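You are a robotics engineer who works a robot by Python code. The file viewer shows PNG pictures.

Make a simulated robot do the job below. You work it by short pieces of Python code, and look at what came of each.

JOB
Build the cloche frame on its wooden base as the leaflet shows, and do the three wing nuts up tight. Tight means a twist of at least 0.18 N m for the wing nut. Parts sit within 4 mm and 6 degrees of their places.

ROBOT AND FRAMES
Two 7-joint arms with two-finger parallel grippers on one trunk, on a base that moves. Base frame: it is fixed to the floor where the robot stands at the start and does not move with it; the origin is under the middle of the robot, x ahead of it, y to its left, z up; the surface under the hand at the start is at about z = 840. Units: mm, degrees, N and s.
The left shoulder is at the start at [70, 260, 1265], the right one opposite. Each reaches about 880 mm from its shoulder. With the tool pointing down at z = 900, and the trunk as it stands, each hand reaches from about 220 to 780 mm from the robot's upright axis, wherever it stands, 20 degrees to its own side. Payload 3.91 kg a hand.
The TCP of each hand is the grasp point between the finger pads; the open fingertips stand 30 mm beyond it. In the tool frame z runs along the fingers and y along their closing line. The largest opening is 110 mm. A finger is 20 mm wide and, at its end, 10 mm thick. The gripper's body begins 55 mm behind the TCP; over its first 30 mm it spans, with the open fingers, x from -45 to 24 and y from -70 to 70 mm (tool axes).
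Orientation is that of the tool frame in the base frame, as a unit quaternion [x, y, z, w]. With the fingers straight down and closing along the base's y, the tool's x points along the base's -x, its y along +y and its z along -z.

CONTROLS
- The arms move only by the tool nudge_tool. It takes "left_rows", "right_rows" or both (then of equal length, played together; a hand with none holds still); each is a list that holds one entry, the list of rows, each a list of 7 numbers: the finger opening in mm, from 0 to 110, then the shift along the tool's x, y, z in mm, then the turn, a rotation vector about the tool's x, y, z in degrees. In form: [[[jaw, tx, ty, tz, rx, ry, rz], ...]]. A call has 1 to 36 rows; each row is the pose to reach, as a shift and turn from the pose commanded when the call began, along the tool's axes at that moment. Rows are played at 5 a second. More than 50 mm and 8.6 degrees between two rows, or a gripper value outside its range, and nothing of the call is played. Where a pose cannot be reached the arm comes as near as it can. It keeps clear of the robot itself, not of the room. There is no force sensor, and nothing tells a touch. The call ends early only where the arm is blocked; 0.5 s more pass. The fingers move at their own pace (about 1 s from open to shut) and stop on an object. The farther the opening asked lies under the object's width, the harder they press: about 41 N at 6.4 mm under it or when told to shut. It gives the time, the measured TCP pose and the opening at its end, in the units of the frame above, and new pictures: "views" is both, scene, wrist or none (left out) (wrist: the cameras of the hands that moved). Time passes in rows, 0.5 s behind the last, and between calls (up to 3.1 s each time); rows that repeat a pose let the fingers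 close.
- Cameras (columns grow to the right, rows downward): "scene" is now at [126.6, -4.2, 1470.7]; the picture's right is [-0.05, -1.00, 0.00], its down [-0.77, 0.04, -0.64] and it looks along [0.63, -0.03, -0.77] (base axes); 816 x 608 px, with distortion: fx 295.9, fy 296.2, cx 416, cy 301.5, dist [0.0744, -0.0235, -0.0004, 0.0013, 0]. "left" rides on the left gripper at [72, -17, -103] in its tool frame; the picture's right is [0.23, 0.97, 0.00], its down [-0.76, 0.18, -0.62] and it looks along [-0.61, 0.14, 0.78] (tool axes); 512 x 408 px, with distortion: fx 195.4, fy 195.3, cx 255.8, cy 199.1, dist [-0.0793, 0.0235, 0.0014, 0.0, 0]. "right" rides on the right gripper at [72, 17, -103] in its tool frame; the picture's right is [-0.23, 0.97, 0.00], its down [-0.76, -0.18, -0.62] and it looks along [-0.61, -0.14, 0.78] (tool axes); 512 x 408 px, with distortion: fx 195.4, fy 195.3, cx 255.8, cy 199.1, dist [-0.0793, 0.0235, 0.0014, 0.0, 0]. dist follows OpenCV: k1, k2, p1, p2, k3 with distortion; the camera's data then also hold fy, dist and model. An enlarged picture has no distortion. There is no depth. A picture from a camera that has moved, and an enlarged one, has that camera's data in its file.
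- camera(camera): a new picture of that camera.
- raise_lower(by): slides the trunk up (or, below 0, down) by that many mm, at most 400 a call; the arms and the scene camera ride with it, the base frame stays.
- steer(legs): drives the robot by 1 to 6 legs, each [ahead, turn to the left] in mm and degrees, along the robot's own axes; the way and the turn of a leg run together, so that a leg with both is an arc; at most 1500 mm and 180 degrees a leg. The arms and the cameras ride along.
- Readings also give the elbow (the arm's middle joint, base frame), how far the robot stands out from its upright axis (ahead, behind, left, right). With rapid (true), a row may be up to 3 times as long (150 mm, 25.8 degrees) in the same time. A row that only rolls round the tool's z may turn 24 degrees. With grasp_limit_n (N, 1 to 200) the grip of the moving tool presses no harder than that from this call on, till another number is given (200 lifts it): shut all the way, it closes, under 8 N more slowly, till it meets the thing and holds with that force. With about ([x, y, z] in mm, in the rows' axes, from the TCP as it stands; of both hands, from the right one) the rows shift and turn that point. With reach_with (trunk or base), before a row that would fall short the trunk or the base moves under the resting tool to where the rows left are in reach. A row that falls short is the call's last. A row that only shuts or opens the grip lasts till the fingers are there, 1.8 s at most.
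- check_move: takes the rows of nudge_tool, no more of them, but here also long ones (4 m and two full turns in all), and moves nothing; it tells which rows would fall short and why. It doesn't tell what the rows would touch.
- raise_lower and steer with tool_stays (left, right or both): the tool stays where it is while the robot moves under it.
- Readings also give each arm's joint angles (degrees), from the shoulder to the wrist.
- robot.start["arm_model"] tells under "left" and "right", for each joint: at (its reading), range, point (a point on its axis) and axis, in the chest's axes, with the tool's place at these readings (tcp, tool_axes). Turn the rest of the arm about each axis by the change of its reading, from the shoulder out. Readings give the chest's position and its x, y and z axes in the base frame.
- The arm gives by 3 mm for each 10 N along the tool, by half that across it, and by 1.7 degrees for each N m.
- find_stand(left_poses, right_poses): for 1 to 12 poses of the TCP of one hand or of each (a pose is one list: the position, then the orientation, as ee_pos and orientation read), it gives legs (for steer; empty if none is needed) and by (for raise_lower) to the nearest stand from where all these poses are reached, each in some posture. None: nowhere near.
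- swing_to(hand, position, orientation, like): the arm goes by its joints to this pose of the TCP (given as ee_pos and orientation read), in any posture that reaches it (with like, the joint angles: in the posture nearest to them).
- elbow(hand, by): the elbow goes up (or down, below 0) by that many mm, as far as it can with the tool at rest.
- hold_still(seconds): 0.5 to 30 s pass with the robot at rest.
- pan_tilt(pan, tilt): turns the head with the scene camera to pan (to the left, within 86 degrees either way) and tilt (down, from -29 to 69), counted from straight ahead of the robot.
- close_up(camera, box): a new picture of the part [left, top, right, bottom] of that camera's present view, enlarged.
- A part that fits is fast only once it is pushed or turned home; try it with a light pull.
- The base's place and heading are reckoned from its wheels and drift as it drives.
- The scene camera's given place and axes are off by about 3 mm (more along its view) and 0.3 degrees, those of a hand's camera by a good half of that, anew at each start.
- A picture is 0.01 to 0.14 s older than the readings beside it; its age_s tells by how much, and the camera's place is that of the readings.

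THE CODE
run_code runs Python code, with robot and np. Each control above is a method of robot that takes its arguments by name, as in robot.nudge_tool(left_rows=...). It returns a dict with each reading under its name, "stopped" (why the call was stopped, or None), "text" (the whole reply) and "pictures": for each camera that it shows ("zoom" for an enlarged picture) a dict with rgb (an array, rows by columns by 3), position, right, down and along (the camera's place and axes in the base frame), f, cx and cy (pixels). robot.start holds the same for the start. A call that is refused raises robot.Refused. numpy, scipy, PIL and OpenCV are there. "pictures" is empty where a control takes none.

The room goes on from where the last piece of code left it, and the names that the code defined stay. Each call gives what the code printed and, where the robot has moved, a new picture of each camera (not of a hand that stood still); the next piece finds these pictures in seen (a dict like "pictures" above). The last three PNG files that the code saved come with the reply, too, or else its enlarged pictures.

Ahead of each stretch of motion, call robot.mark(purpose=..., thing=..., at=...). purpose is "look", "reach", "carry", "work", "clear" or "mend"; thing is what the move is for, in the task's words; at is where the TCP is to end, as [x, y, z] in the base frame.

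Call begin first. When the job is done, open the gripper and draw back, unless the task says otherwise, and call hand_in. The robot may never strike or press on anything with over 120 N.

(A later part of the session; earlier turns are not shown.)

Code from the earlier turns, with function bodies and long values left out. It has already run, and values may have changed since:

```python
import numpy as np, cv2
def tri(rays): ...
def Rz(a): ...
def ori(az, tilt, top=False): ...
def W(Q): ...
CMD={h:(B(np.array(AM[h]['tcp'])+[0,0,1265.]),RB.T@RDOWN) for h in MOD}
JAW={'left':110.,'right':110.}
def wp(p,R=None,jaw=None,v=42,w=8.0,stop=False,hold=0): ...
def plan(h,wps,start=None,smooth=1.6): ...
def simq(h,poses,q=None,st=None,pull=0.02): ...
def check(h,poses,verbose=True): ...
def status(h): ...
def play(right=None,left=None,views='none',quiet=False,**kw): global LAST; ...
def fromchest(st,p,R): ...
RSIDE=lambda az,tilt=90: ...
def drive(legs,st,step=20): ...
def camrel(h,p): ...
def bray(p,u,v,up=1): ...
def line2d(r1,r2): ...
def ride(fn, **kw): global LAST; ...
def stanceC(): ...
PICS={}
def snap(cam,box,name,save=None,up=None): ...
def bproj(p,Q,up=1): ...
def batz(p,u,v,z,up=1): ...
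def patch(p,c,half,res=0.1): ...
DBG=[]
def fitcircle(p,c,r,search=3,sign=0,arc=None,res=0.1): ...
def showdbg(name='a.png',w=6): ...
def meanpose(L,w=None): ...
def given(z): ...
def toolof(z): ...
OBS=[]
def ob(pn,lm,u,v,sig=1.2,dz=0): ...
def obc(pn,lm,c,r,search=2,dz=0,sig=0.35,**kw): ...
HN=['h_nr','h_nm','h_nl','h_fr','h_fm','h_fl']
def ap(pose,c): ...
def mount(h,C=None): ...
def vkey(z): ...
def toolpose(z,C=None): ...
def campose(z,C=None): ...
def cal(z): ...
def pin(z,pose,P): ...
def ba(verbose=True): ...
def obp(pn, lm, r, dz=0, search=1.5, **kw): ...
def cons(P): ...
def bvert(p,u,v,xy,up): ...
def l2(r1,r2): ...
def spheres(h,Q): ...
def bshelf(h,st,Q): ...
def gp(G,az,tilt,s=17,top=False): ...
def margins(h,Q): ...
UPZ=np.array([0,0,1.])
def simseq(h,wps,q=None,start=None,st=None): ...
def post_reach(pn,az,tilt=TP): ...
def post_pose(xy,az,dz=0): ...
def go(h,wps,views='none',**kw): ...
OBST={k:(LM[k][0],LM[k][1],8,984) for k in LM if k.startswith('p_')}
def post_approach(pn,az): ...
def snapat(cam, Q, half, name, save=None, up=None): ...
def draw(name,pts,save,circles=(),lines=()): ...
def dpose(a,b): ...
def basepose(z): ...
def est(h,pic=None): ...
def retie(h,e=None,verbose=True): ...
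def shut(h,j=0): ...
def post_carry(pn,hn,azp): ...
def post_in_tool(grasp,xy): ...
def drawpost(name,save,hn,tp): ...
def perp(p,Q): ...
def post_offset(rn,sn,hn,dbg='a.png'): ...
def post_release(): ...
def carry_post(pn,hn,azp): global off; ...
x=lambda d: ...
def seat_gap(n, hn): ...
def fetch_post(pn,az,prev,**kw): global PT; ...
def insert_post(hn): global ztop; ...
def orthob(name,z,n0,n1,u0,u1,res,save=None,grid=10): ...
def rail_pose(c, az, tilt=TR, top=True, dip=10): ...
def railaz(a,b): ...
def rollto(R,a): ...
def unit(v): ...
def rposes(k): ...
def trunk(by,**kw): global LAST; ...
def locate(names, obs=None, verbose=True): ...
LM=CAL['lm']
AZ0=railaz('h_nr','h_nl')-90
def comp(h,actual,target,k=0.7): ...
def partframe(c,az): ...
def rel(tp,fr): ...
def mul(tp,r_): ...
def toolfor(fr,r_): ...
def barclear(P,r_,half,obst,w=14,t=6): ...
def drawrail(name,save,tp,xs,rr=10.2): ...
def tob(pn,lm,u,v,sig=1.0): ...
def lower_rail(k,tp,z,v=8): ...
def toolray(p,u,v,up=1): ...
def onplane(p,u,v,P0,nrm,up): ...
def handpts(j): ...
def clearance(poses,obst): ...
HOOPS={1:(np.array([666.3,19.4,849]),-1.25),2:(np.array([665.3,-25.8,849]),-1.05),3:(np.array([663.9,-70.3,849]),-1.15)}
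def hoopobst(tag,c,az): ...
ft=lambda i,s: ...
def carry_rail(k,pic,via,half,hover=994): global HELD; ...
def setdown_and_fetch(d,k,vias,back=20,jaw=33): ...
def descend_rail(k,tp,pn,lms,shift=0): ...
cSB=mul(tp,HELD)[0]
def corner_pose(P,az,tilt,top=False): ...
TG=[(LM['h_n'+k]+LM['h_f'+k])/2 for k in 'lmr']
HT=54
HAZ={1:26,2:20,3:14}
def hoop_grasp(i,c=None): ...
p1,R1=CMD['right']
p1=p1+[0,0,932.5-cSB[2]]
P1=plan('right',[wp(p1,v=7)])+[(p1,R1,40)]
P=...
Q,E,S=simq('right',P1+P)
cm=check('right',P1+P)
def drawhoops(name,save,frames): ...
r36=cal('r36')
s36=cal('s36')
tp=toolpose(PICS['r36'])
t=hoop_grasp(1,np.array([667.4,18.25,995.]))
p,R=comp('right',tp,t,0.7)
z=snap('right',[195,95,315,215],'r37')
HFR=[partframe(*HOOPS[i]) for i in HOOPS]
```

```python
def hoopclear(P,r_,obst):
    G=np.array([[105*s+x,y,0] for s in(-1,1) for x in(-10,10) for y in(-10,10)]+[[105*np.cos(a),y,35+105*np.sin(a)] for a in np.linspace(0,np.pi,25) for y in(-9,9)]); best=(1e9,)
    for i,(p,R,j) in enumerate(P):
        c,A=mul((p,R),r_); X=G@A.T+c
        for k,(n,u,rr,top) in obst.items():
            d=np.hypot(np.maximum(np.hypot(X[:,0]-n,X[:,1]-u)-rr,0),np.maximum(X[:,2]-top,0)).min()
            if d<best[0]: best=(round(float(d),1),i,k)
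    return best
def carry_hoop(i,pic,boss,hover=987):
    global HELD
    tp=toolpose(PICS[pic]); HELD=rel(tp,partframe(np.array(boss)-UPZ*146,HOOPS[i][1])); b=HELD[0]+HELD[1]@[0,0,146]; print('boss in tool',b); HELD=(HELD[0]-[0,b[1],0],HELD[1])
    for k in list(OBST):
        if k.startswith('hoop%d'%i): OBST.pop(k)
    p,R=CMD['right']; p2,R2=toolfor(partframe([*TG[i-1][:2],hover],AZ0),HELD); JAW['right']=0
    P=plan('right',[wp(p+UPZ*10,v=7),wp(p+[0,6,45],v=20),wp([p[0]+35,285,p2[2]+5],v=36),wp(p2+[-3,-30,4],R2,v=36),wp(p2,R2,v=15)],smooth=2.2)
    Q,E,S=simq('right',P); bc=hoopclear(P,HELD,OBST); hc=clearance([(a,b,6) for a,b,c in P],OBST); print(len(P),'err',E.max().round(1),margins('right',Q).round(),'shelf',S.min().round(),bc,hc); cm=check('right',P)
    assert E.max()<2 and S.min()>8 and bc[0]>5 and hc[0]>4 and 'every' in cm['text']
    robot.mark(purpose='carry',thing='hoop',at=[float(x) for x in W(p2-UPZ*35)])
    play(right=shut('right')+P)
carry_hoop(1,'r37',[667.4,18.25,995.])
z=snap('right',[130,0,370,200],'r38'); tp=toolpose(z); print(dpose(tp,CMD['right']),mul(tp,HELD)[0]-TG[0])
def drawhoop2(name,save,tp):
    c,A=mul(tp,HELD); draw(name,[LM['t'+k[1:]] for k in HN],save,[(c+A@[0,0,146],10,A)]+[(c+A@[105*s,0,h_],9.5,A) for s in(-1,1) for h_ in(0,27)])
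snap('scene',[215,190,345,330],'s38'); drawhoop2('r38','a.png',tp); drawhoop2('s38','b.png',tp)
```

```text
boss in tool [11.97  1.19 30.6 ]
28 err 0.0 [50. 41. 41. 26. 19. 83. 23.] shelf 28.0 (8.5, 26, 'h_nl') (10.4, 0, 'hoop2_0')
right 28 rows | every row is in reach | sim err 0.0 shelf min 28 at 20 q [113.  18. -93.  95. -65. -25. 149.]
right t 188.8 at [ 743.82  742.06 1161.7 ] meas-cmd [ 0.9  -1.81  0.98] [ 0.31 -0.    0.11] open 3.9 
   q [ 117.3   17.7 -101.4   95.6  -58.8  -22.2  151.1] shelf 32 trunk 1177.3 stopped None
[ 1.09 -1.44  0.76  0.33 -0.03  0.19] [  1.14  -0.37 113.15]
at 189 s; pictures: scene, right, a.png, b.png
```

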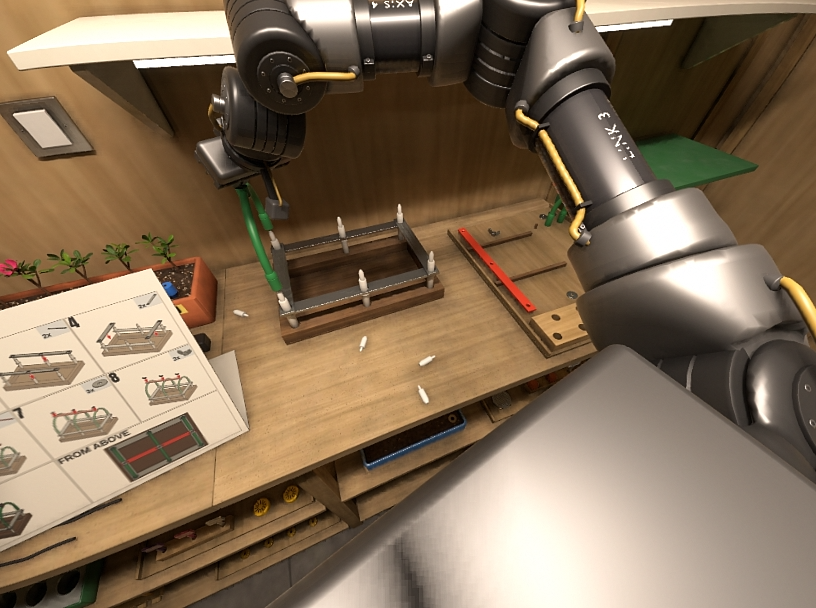

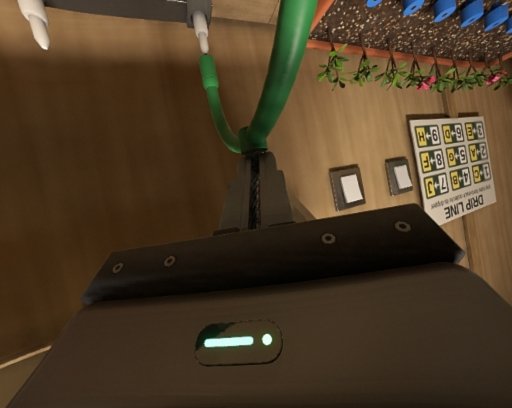

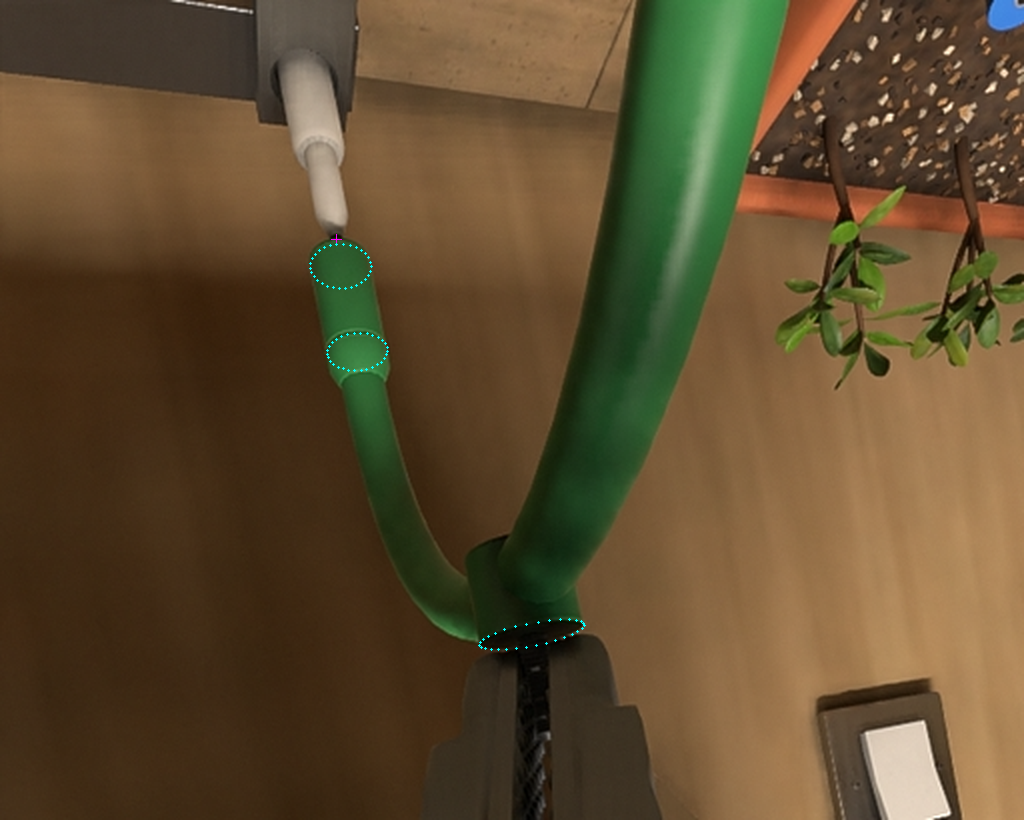

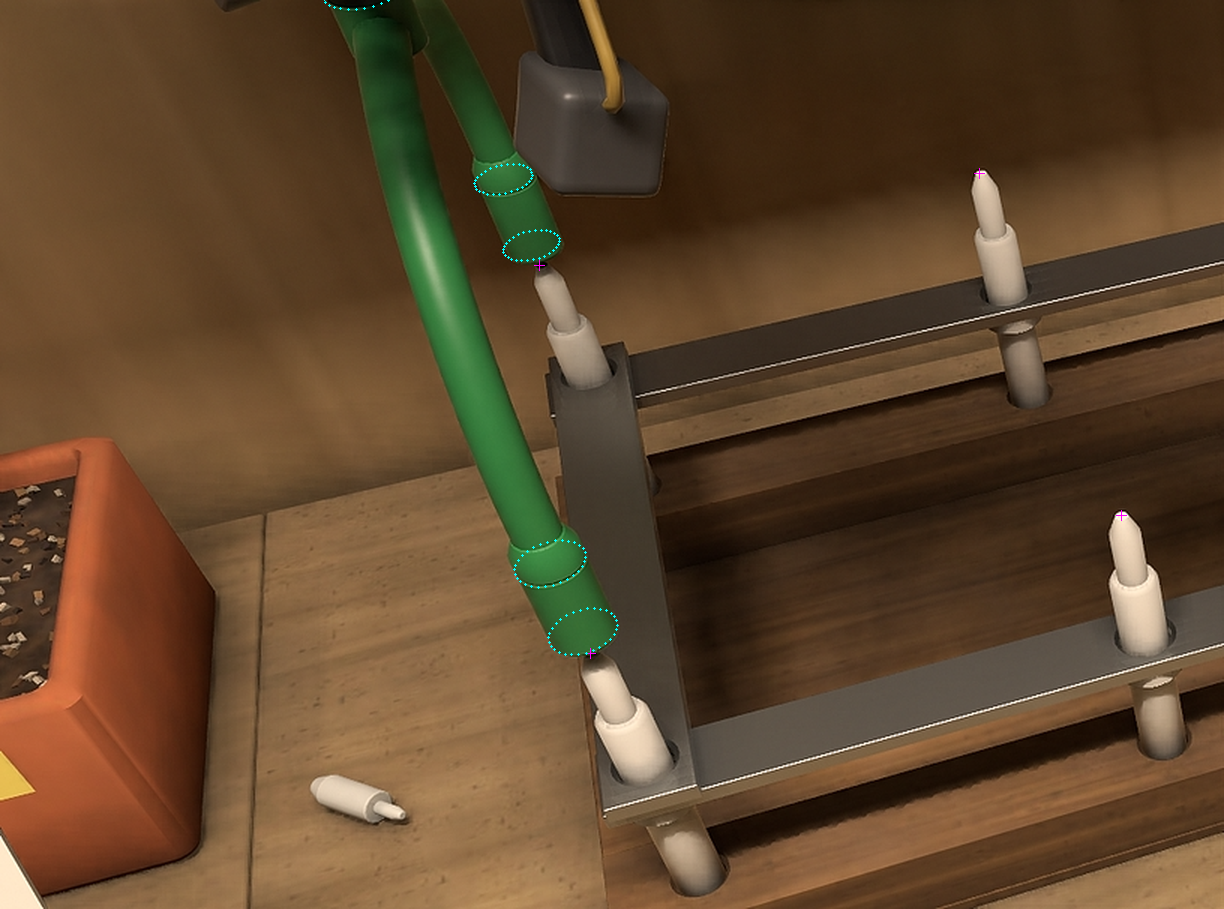

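```python
import inspect, types
names=[k for k,v in globals().items() if isinstance(v,types.FunctionType)]
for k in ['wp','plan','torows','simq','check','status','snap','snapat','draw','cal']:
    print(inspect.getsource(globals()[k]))
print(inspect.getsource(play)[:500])
snap('scene',[0,0,816,608],'sfull','a.png',up=1.5)
drawhoop2('r38','b.png',toolpose(PICS['r38']))
drawhoop2('s38','c.png',toolpose(PICS['r38']))
```

```text
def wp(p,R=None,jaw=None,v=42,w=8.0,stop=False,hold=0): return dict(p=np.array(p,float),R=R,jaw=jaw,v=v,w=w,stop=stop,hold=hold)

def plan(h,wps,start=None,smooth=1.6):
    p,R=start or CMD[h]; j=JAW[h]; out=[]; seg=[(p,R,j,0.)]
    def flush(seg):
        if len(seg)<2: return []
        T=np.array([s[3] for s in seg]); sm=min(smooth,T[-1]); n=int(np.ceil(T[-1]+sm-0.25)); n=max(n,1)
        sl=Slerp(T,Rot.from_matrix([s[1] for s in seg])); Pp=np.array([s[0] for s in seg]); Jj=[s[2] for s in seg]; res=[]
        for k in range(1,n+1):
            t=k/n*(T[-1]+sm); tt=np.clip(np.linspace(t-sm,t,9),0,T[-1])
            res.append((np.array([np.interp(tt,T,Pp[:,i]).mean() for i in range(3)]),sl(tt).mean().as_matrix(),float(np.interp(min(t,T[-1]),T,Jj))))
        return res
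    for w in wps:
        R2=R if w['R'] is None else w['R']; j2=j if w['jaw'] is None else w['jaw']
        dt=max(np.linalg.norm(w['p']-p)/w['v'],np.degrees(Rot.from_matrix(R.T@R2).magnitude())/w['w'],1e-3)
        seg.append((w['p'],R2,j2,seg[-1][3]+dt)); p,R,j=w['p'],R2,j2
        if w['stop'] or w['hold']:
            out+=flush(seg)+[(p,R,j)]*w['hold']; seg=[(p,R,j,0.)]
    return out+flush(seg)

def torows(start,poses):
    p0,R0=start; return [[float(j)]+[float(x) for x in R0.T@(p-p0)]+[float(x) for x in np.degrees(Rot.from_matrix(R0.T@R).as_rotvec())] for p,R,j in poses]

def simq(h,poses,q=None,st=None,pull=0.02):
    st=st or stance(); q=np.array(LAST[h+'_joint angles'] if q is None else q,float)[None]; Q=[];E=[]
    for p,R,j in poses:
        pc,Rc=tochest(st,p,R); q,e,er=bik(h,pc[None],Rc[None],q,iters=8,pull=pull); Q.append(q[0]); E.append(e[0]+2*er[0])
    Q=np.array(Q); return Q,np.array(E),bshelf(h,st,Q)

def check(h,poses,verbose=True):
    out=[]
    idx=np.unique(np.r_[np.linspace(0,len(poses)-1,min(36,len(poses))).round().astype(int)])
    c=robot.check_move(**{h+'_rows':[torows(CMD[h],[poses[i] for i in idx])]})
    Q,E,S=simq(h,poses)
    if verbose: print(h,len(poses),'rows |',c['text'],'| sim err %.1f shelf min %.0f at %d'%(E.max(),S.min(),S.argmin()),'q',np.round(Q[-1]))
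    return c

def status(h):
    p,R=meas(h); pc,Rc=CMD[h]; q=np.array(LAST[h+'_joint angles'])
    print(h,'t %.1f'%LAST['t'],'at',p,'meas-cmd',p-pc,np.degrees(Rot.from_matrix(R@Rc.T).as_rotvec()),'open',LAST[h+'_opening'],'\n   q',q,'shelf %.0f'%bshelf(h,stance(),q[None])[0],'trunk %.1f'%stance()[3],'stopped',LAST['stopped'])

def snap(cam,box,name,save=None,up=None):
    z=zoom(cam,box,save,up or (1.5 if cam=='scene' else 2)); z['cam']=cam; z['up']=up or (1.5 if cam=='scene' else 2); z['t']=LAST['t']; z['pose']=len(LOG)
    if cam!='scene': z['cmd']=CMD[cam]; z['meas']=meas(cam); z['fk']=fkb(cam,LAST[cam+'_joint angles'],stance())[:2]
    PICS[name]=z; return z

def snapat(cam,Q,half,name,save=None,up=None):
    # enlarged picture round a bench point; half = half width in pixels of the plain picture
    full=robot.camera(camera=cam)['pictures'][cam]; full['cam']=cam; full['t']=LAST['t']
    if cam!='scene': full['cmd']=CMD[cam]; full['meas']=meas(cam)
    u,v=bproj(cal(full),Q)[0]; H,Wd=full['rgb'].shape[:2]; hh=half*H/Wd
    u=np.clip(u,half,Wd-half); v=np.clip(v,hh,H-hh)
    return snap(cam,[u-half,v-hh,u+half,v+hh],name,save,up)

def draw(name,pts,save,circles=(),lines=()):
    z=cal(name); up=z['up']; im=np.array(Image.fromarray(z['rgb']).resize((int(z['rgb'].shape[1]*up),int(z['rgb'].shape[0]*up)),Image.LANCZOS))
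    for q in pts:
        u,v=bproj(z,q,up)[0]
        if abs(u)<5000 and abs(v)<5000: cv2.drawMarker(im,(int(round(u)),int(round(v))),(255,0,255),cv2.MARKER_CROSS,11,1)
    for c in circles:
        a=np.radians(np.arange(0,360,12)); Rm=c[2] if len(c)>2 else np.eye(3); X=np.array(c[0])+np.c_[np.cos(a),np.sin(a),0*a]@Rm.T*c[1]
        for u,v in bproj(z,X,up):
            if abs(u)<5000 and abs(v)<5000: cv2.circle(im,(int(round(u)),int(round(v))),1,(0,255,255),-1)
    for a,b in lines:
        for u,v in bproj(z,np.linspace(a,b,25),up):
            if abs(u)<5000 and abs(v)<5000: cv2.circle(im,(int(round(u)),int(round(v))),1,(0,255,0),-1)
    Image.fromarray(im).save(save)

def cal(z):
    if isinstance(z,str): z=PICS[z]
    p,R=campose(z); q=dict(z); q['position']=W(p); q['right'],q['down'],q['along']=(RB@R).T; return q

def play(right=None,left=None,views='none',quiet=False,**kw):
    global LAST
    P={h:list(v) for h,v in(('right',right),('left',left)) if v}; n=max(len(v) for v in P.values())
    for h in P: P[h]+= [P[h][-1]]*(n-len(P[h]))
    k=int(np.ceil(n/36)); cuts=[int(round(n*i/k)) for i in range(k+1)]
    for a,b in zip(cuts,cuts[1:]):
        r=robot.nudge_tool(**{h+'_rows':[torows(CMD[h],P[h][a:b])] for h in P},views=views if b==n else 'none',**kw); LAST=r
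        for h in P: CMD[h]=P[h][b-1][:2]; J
at 189 s; pictures: a.png, b.png, c.png
```

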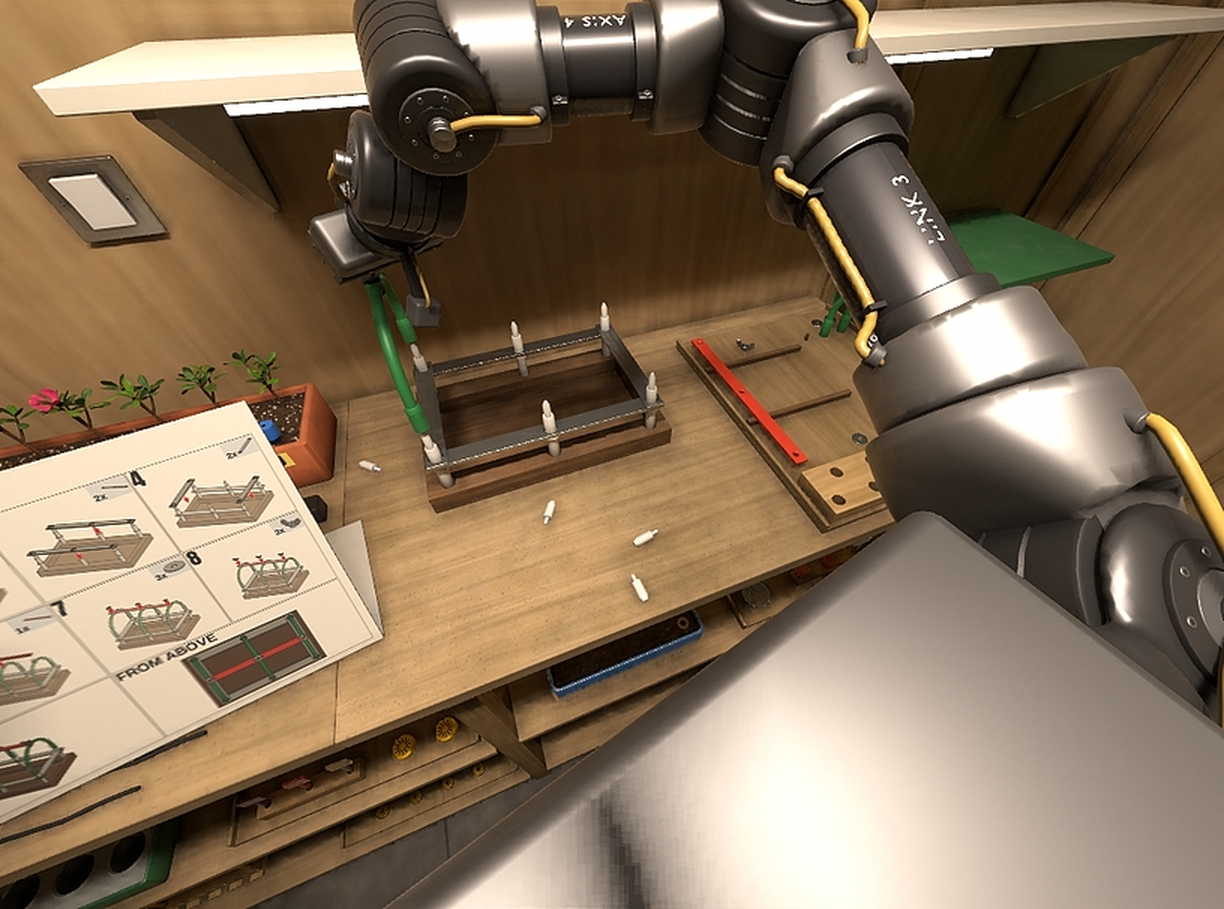

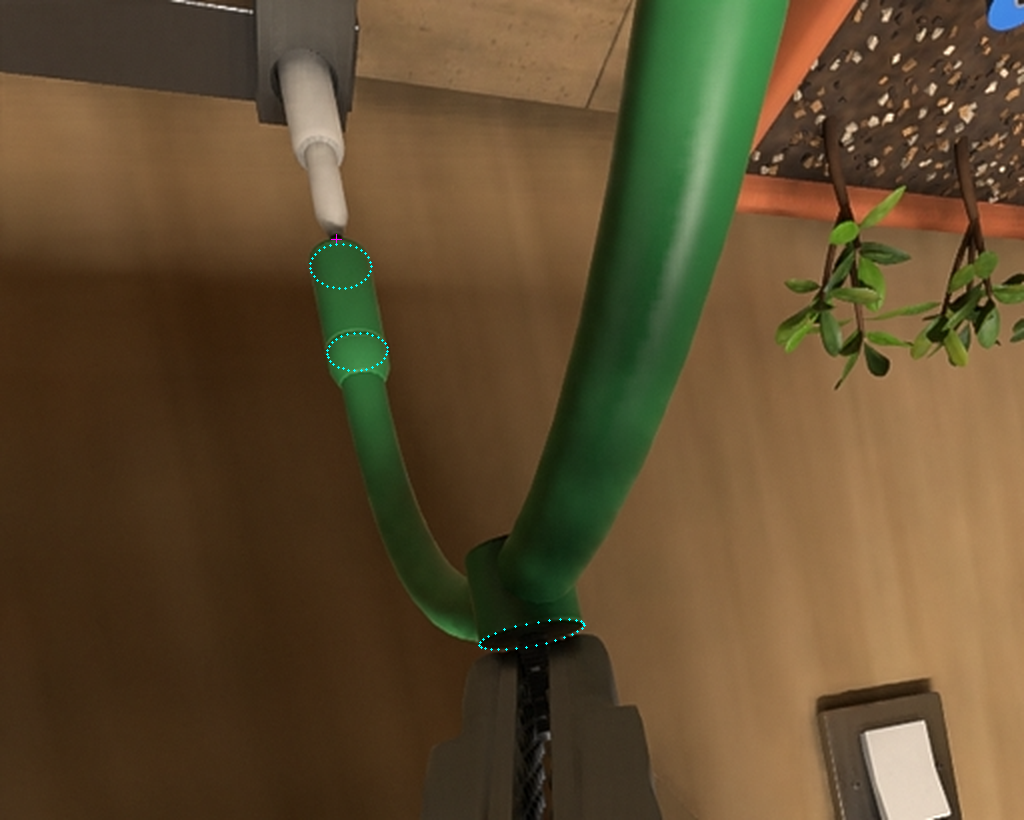

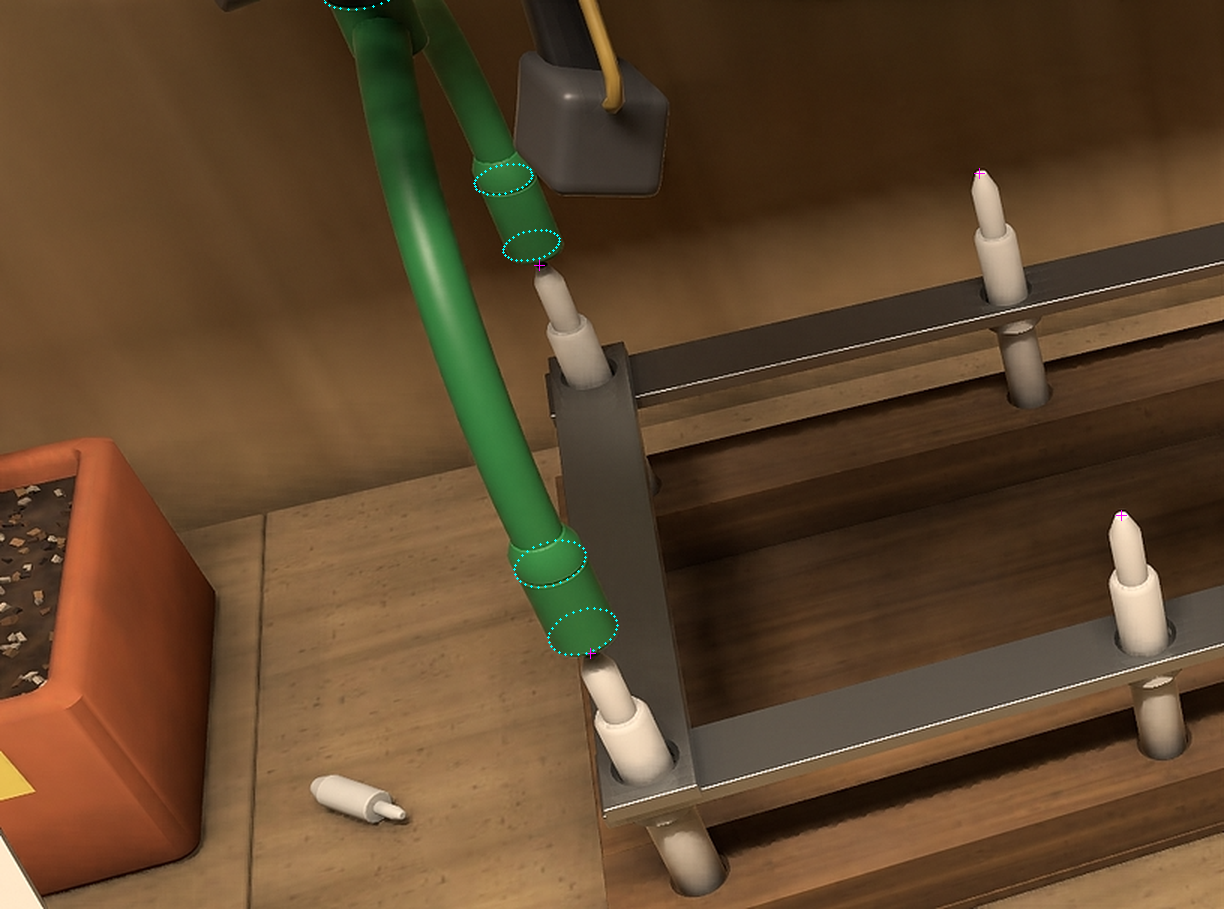

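```python
tp=toolpose(PICS['r38'])
p,R=comp('right',tp,toolfor(partframe([*TG[0][:2],966],AZ0),HELD),0.85)
print(dpose((p,R),CMD['right']))
robot.mark(purpose='carry',thing='hoop',at=[float(x) for x in W(p-UPZ*14)])
go('right',[wp(p+UPZ*17,R,v=5),wp(p,R,v=6)])
z=snap('right',[130,0,400,215],'r39'); tp=toolpose(z); print(mul(tp,HELD)[0],dpose(tp,CMD['right']))
drawhoop2('r39','a.png',tp)
snapat('scene',[760,720,985],90,'s39'); drawhoop2('s39','b.png',tp)
```

```text
[ -0.92   1.22 -21.65  -0.28   0.02  -0.16]
right t 190.5 at [ 742.88  743.09 1139.6 ] meas-cmd [ 0.88 -2.01  0.52] [ 0.21 -0.03 -0.04] open 3.9 
   q [ 116.2   17.1 -103.2   96.5  -57.9  -24.1  152.4] shelf 43 trunk 1176.1 stopped None
[759.21 751.28 966.11] [ 1.49 -1.26  0.78  0.2   0.03 -0.06]
at 191 s; pictures: scene, right, a.png, b.png
```

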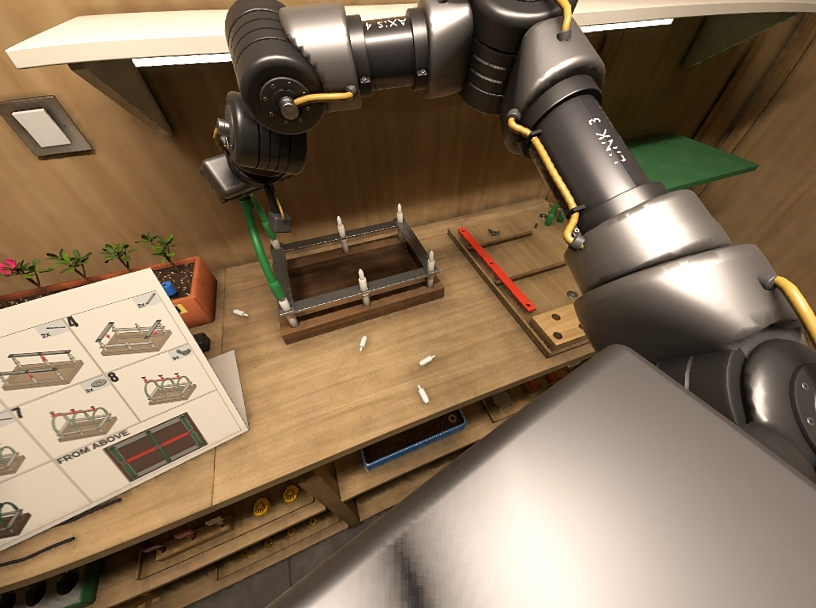

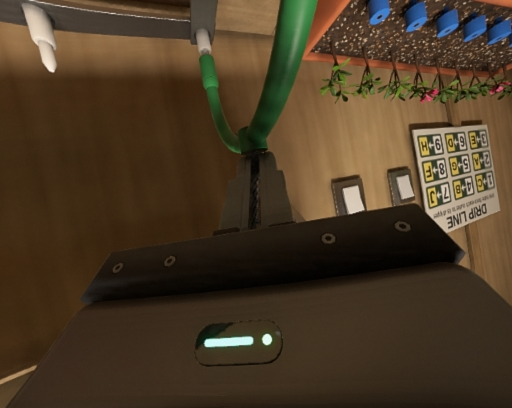

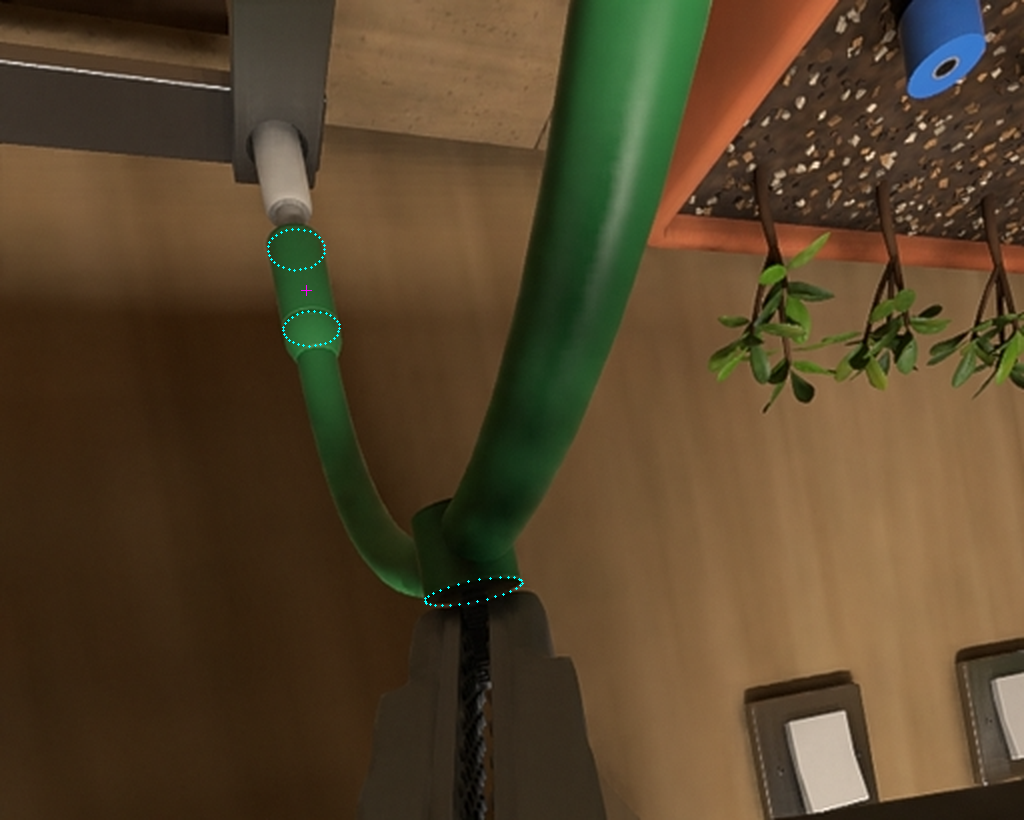

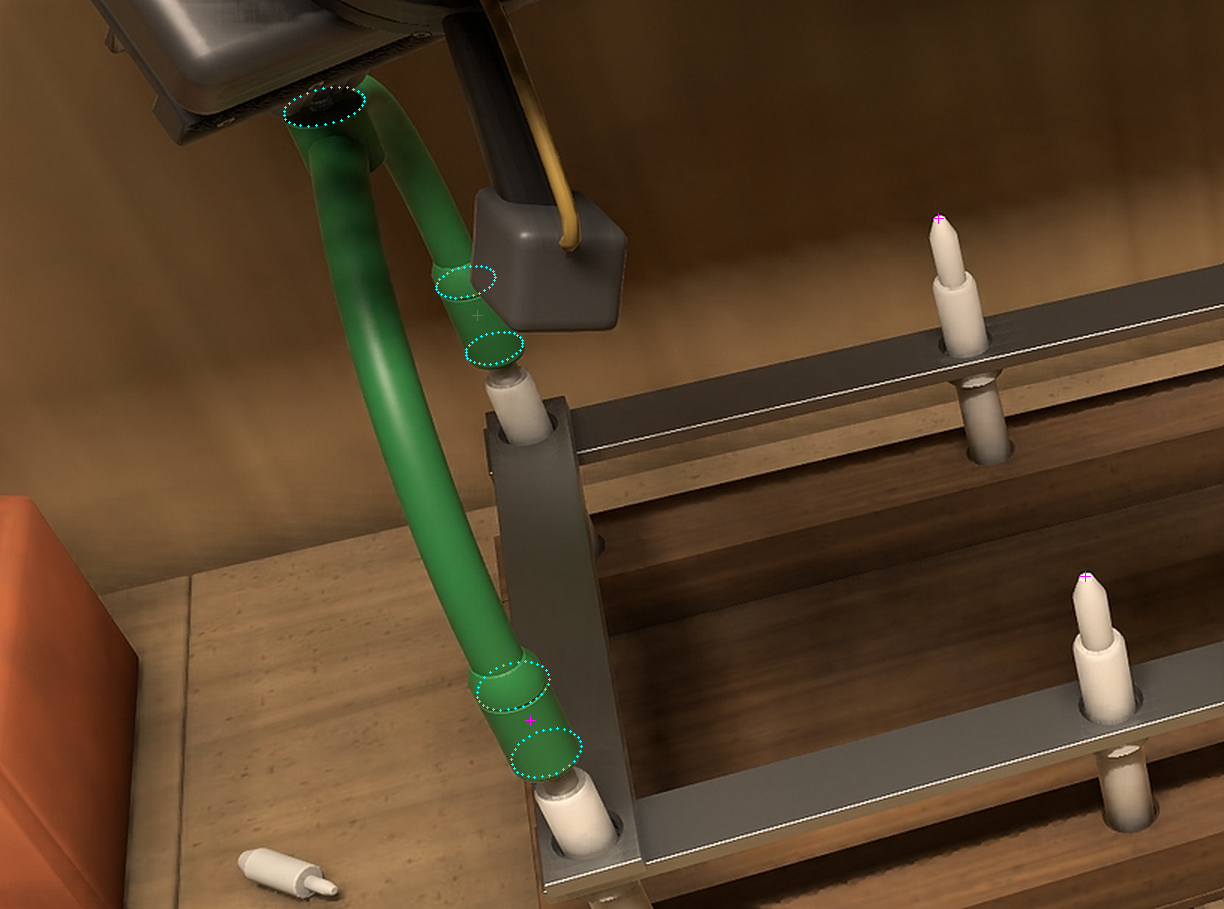

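```python
p,R=CMD['right']
go('right',[wp(p+[-0.3,0.2,-14.7],R,v=6)])
z=snap('right',[130,0,400,215],'r40'); tp=toolpose(z); print(mul(tp,HELD)[0],dpose(tp,CMD['right']))
drawhoop2('r40','a.png',tp)
snapat('scene',[760,720,985],90,'s40'); drawhoop2('s40','b.png',tp)
snapat('scene',[655,753,950],25,'s40b','c.png')
```

```text
right t 191.7 at [ 740.97  743.31 1130.2 ] meas-cmd [-0.73 -1.99  5.82] [ 0.45 -0.2  -0.09] open 3.9 
   q [ 114.9   17.2 -103.4   97.3  -57.3  -26.   152.5] shelf 45 trunk 1176.7 stopped None
[757.31 751.74 955.91] [-0.92 -1.61  5.18  0.41 -0.24 -0.09]
at 192 s; pictures: scene, right, a.png, b.png, c.png
```

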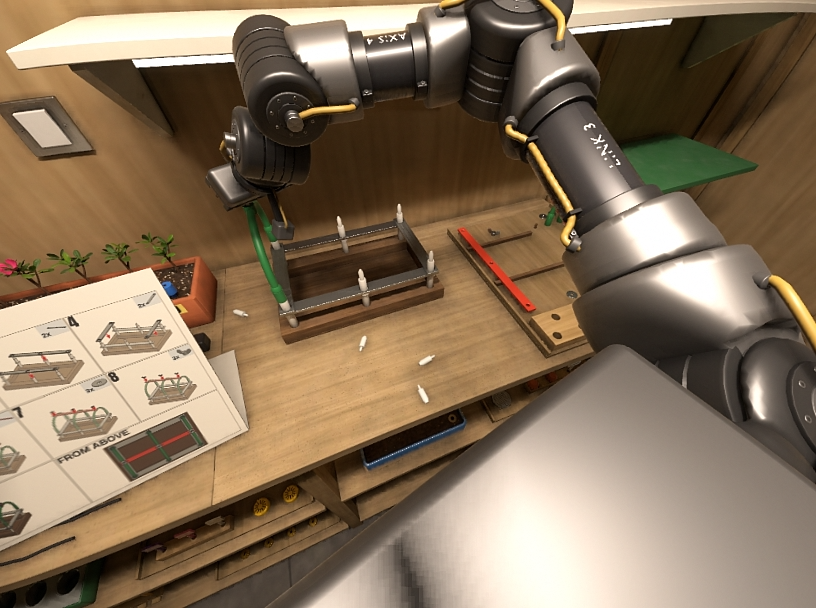

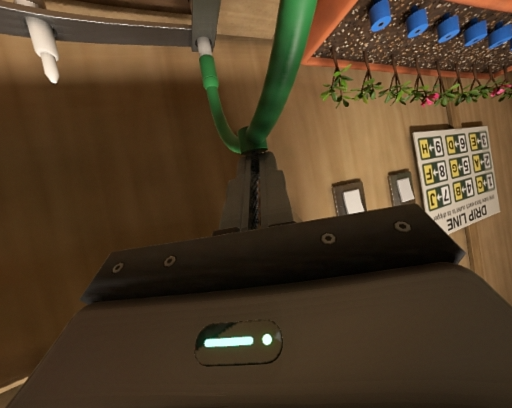

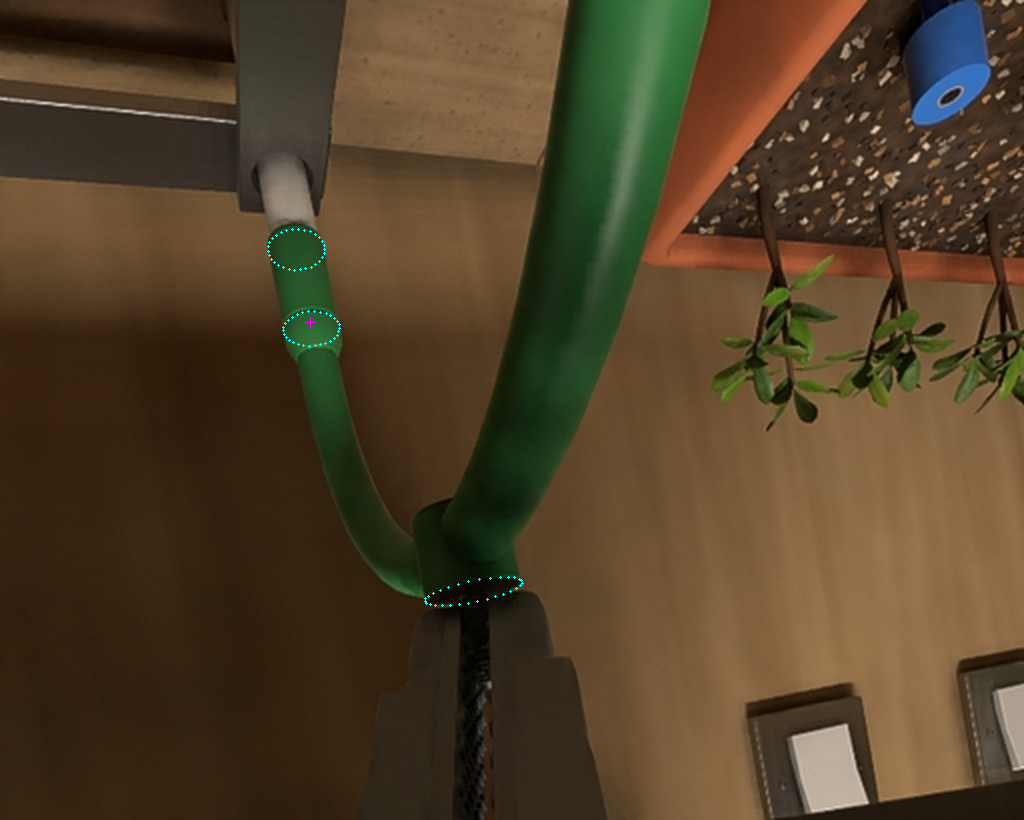

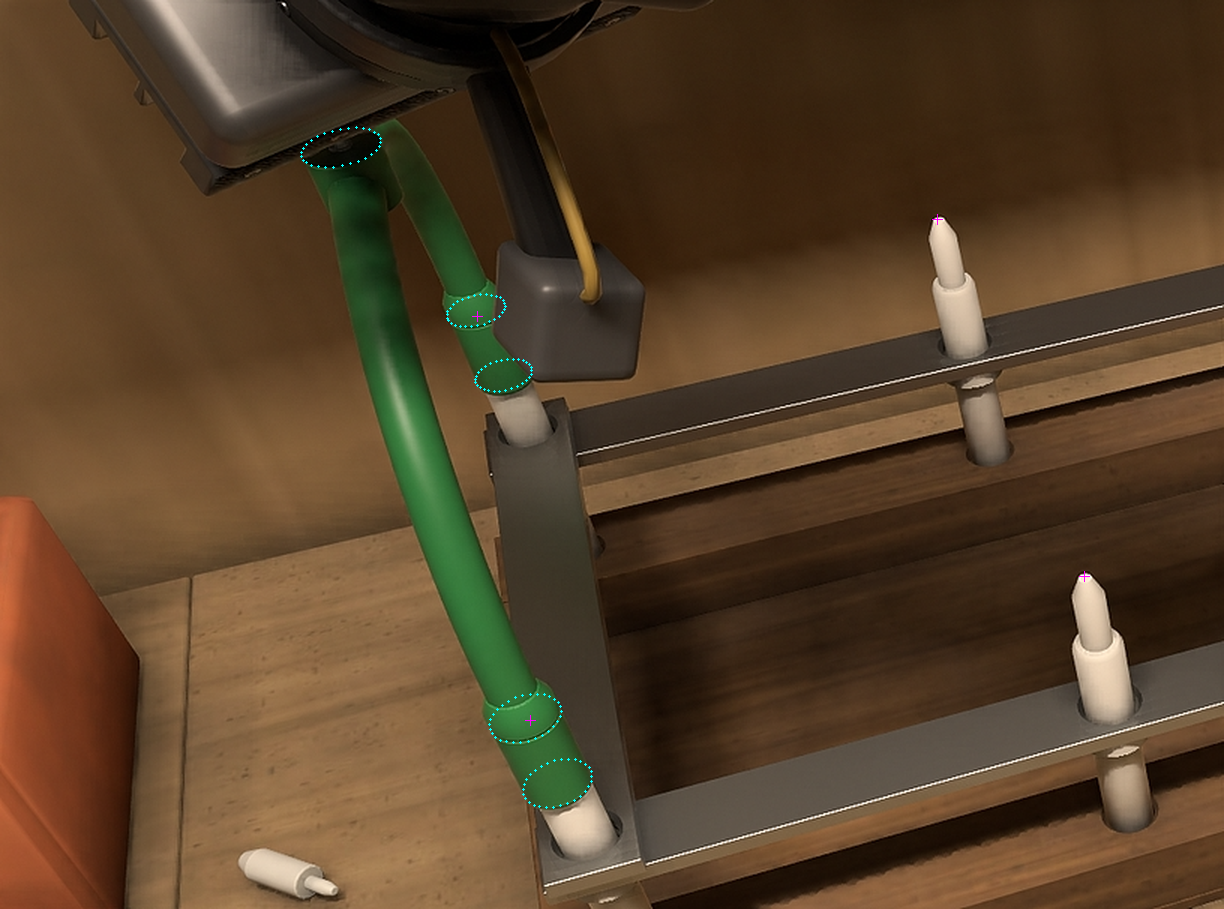

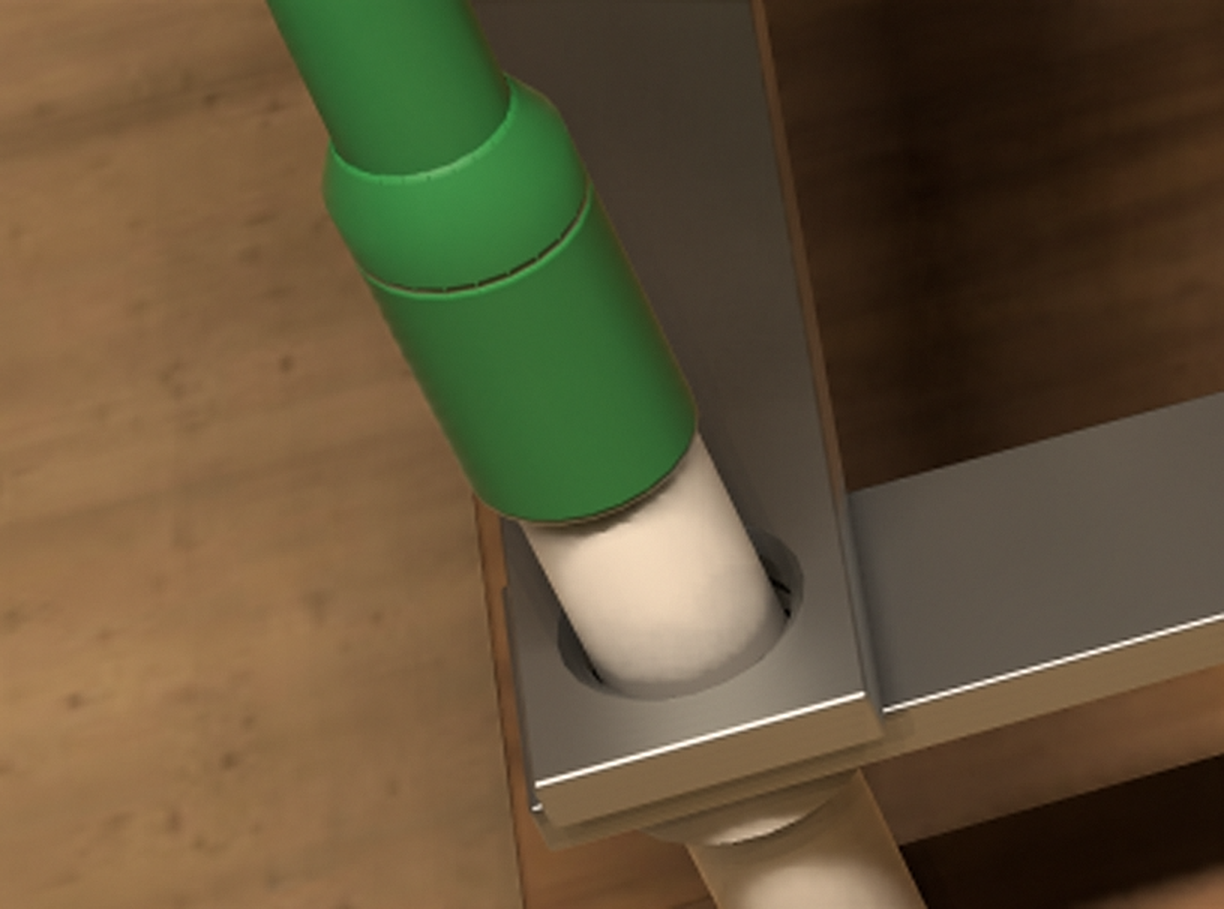

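```python
print({k:LM[k] for k in LM if k[:2] in('t_','h_')})
snapat('scene',LM['t_nm']-UPZ*25,25,'s40c')
draw('s40c',[LM['t_nm']],'a.png',[(np.r_[LM['t_nm'][:2],z_],7.8) for z_ in(955.3,)])
snapat('right',LM['t_fm']-UPZ*25,40,'r40c')
draw('r40c',[LM['t_fm']],'b.png',[(np.r_[LM['t_fm'][:2],z_],7.8) for z_ in(955.3,)])
snapat('right',LM['t_fl']-UPZ*25,40,'r40d')
draw('r40d',[LM['t_fl']],'c.png',[(np.r_[LM['t_fl'][:2],z_],9.5) for z_ in(955.3,)])
```

```text
{'h_fl': array([863.75, 749.59, 874.67]), 'h_fm': array([860.73, 589.61, 874.67]), 'h_fr': array([857.58, 429.63, 874.67]), 'h_nl': array([653.77, 753.64, 874.68]), 'h_nm': array([650.75, 593.66, 874.67]), 'h_nr': array([647.6 , 433.67, 874.67]), 't_nr': array([647.6 , 433.67, 980.07]), 't_nm': array([650.75, 593.66, 980.07]), 't_nl': array([653.77, 753.64, 980.08]), 't_fr': array([857.58, 429.63, 980.07]), 't_fm': array([860.73, 589.61, 980.07]), 't_fl': array([863.75, 749.59, 980.07])}
at 192 s; pictures: a.png, b.png, c.png
```

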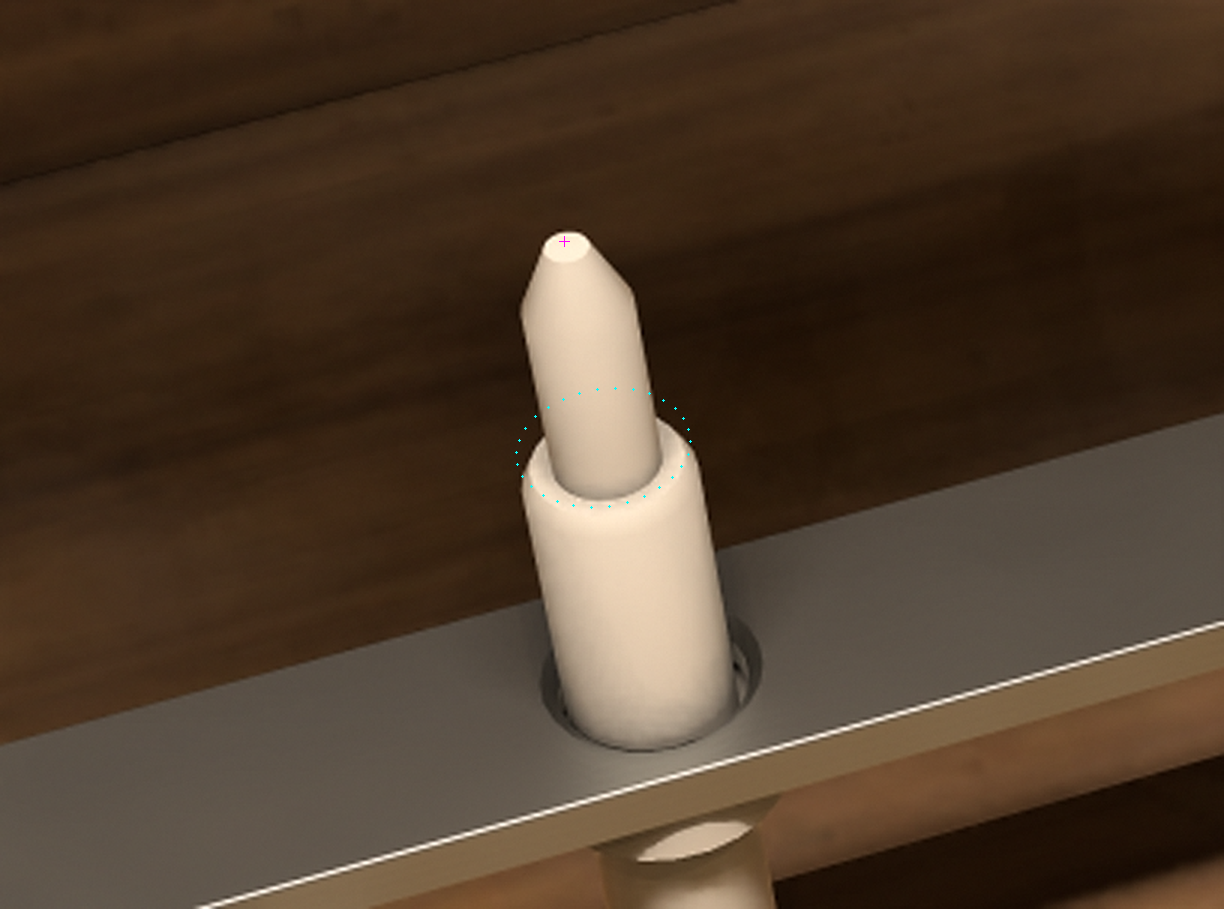

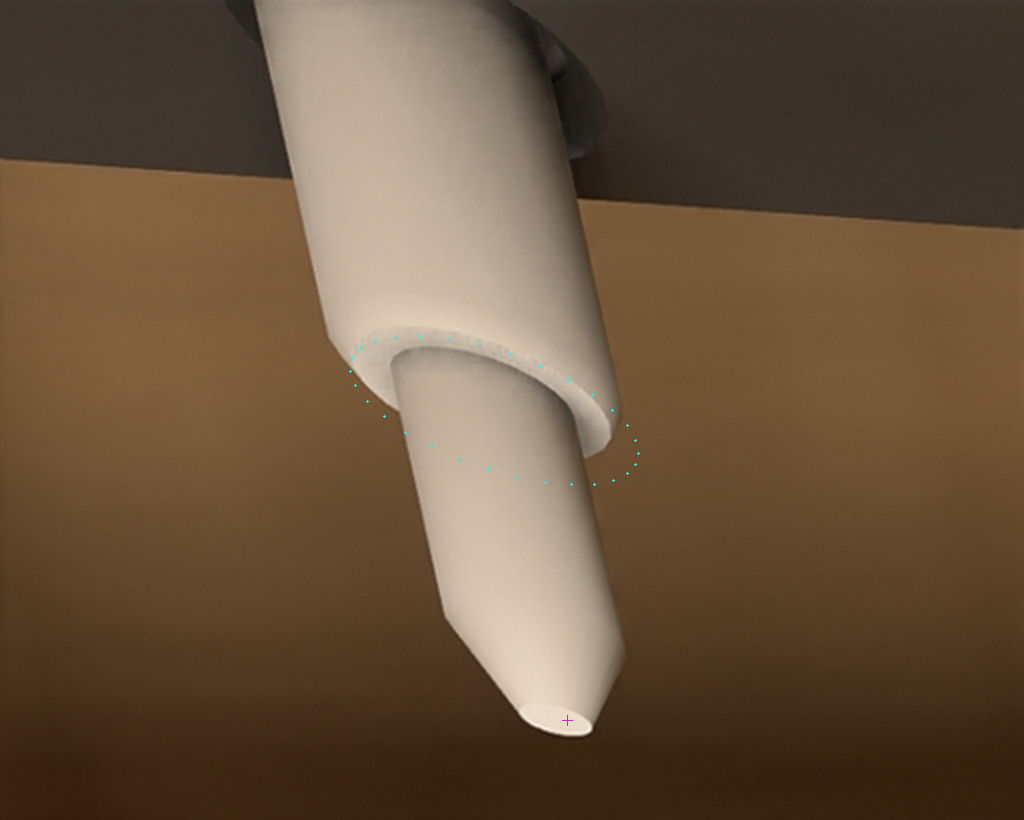

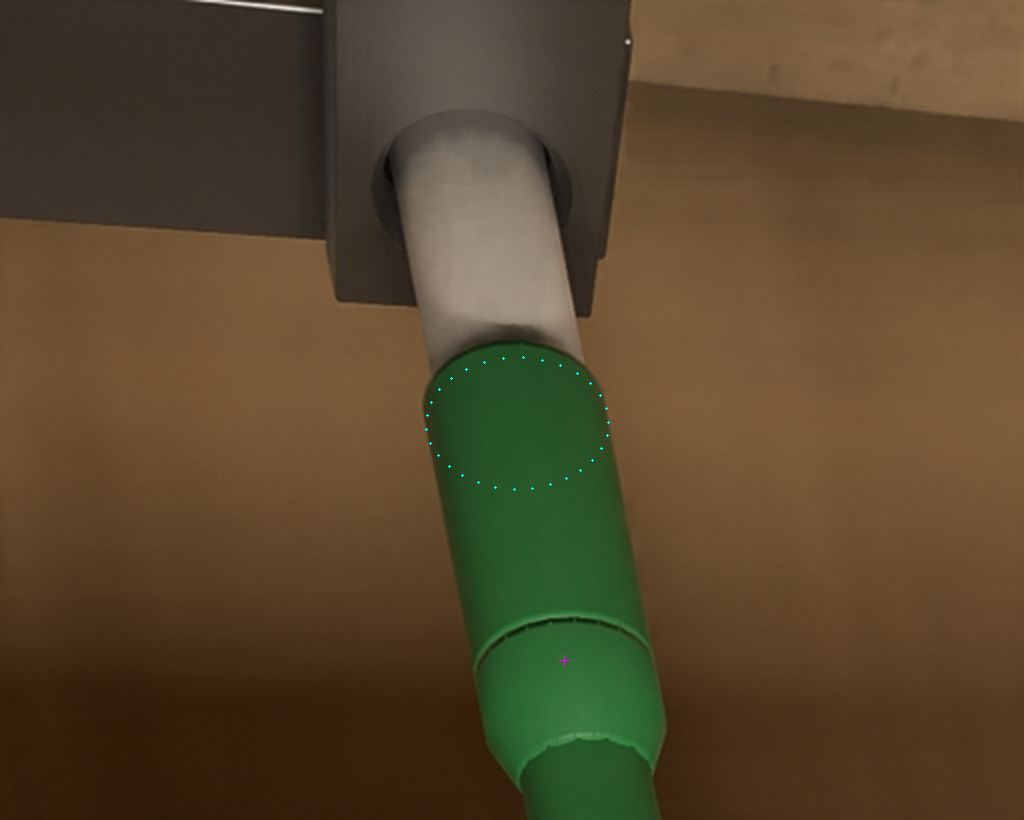

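```python
p,R=CMD['right']; PSEAT=(p.copy(),R.copy())
robot.mark(purpose='work',thing='hoop',at=[float(x) for x in W(p+UPZ*7.5)])
go('right',[wp(p+[0,0,7.5],R,v=4)])
z=snapat('right',LM['t_fl']-UPZ*25,40,'r41'); tp=toolpose(z); print(mul(tp,HELD)[0],dpose(tp,CMD['right']))
draw('r41',[LM['t_fl']],'a.png',[(np.r_[LM['t_fl'][:2],z_],9.5) for z_ in(955.3,)])
snapat('scene',[655,753,950],25,'s41b','b.png')
```

```text
right t 192.7 at [ 742.13  744.19 1130.3 ] meas-cmd [ 0.43 -1.11 -1.58] [ 0.15  0.11 -0.04] open 3.9 
   q [ 115.1   17.1 -103.1   96.9  -57.8  -25.2  152.3] shelf 42 trunk 1176.8 stopped None
[757.47 751.59 957.13] [ 0.42 -1.03 -0.96  0.16  0.15 -0.01]
at 193 s; pictures: scene, a.png, b.png
```

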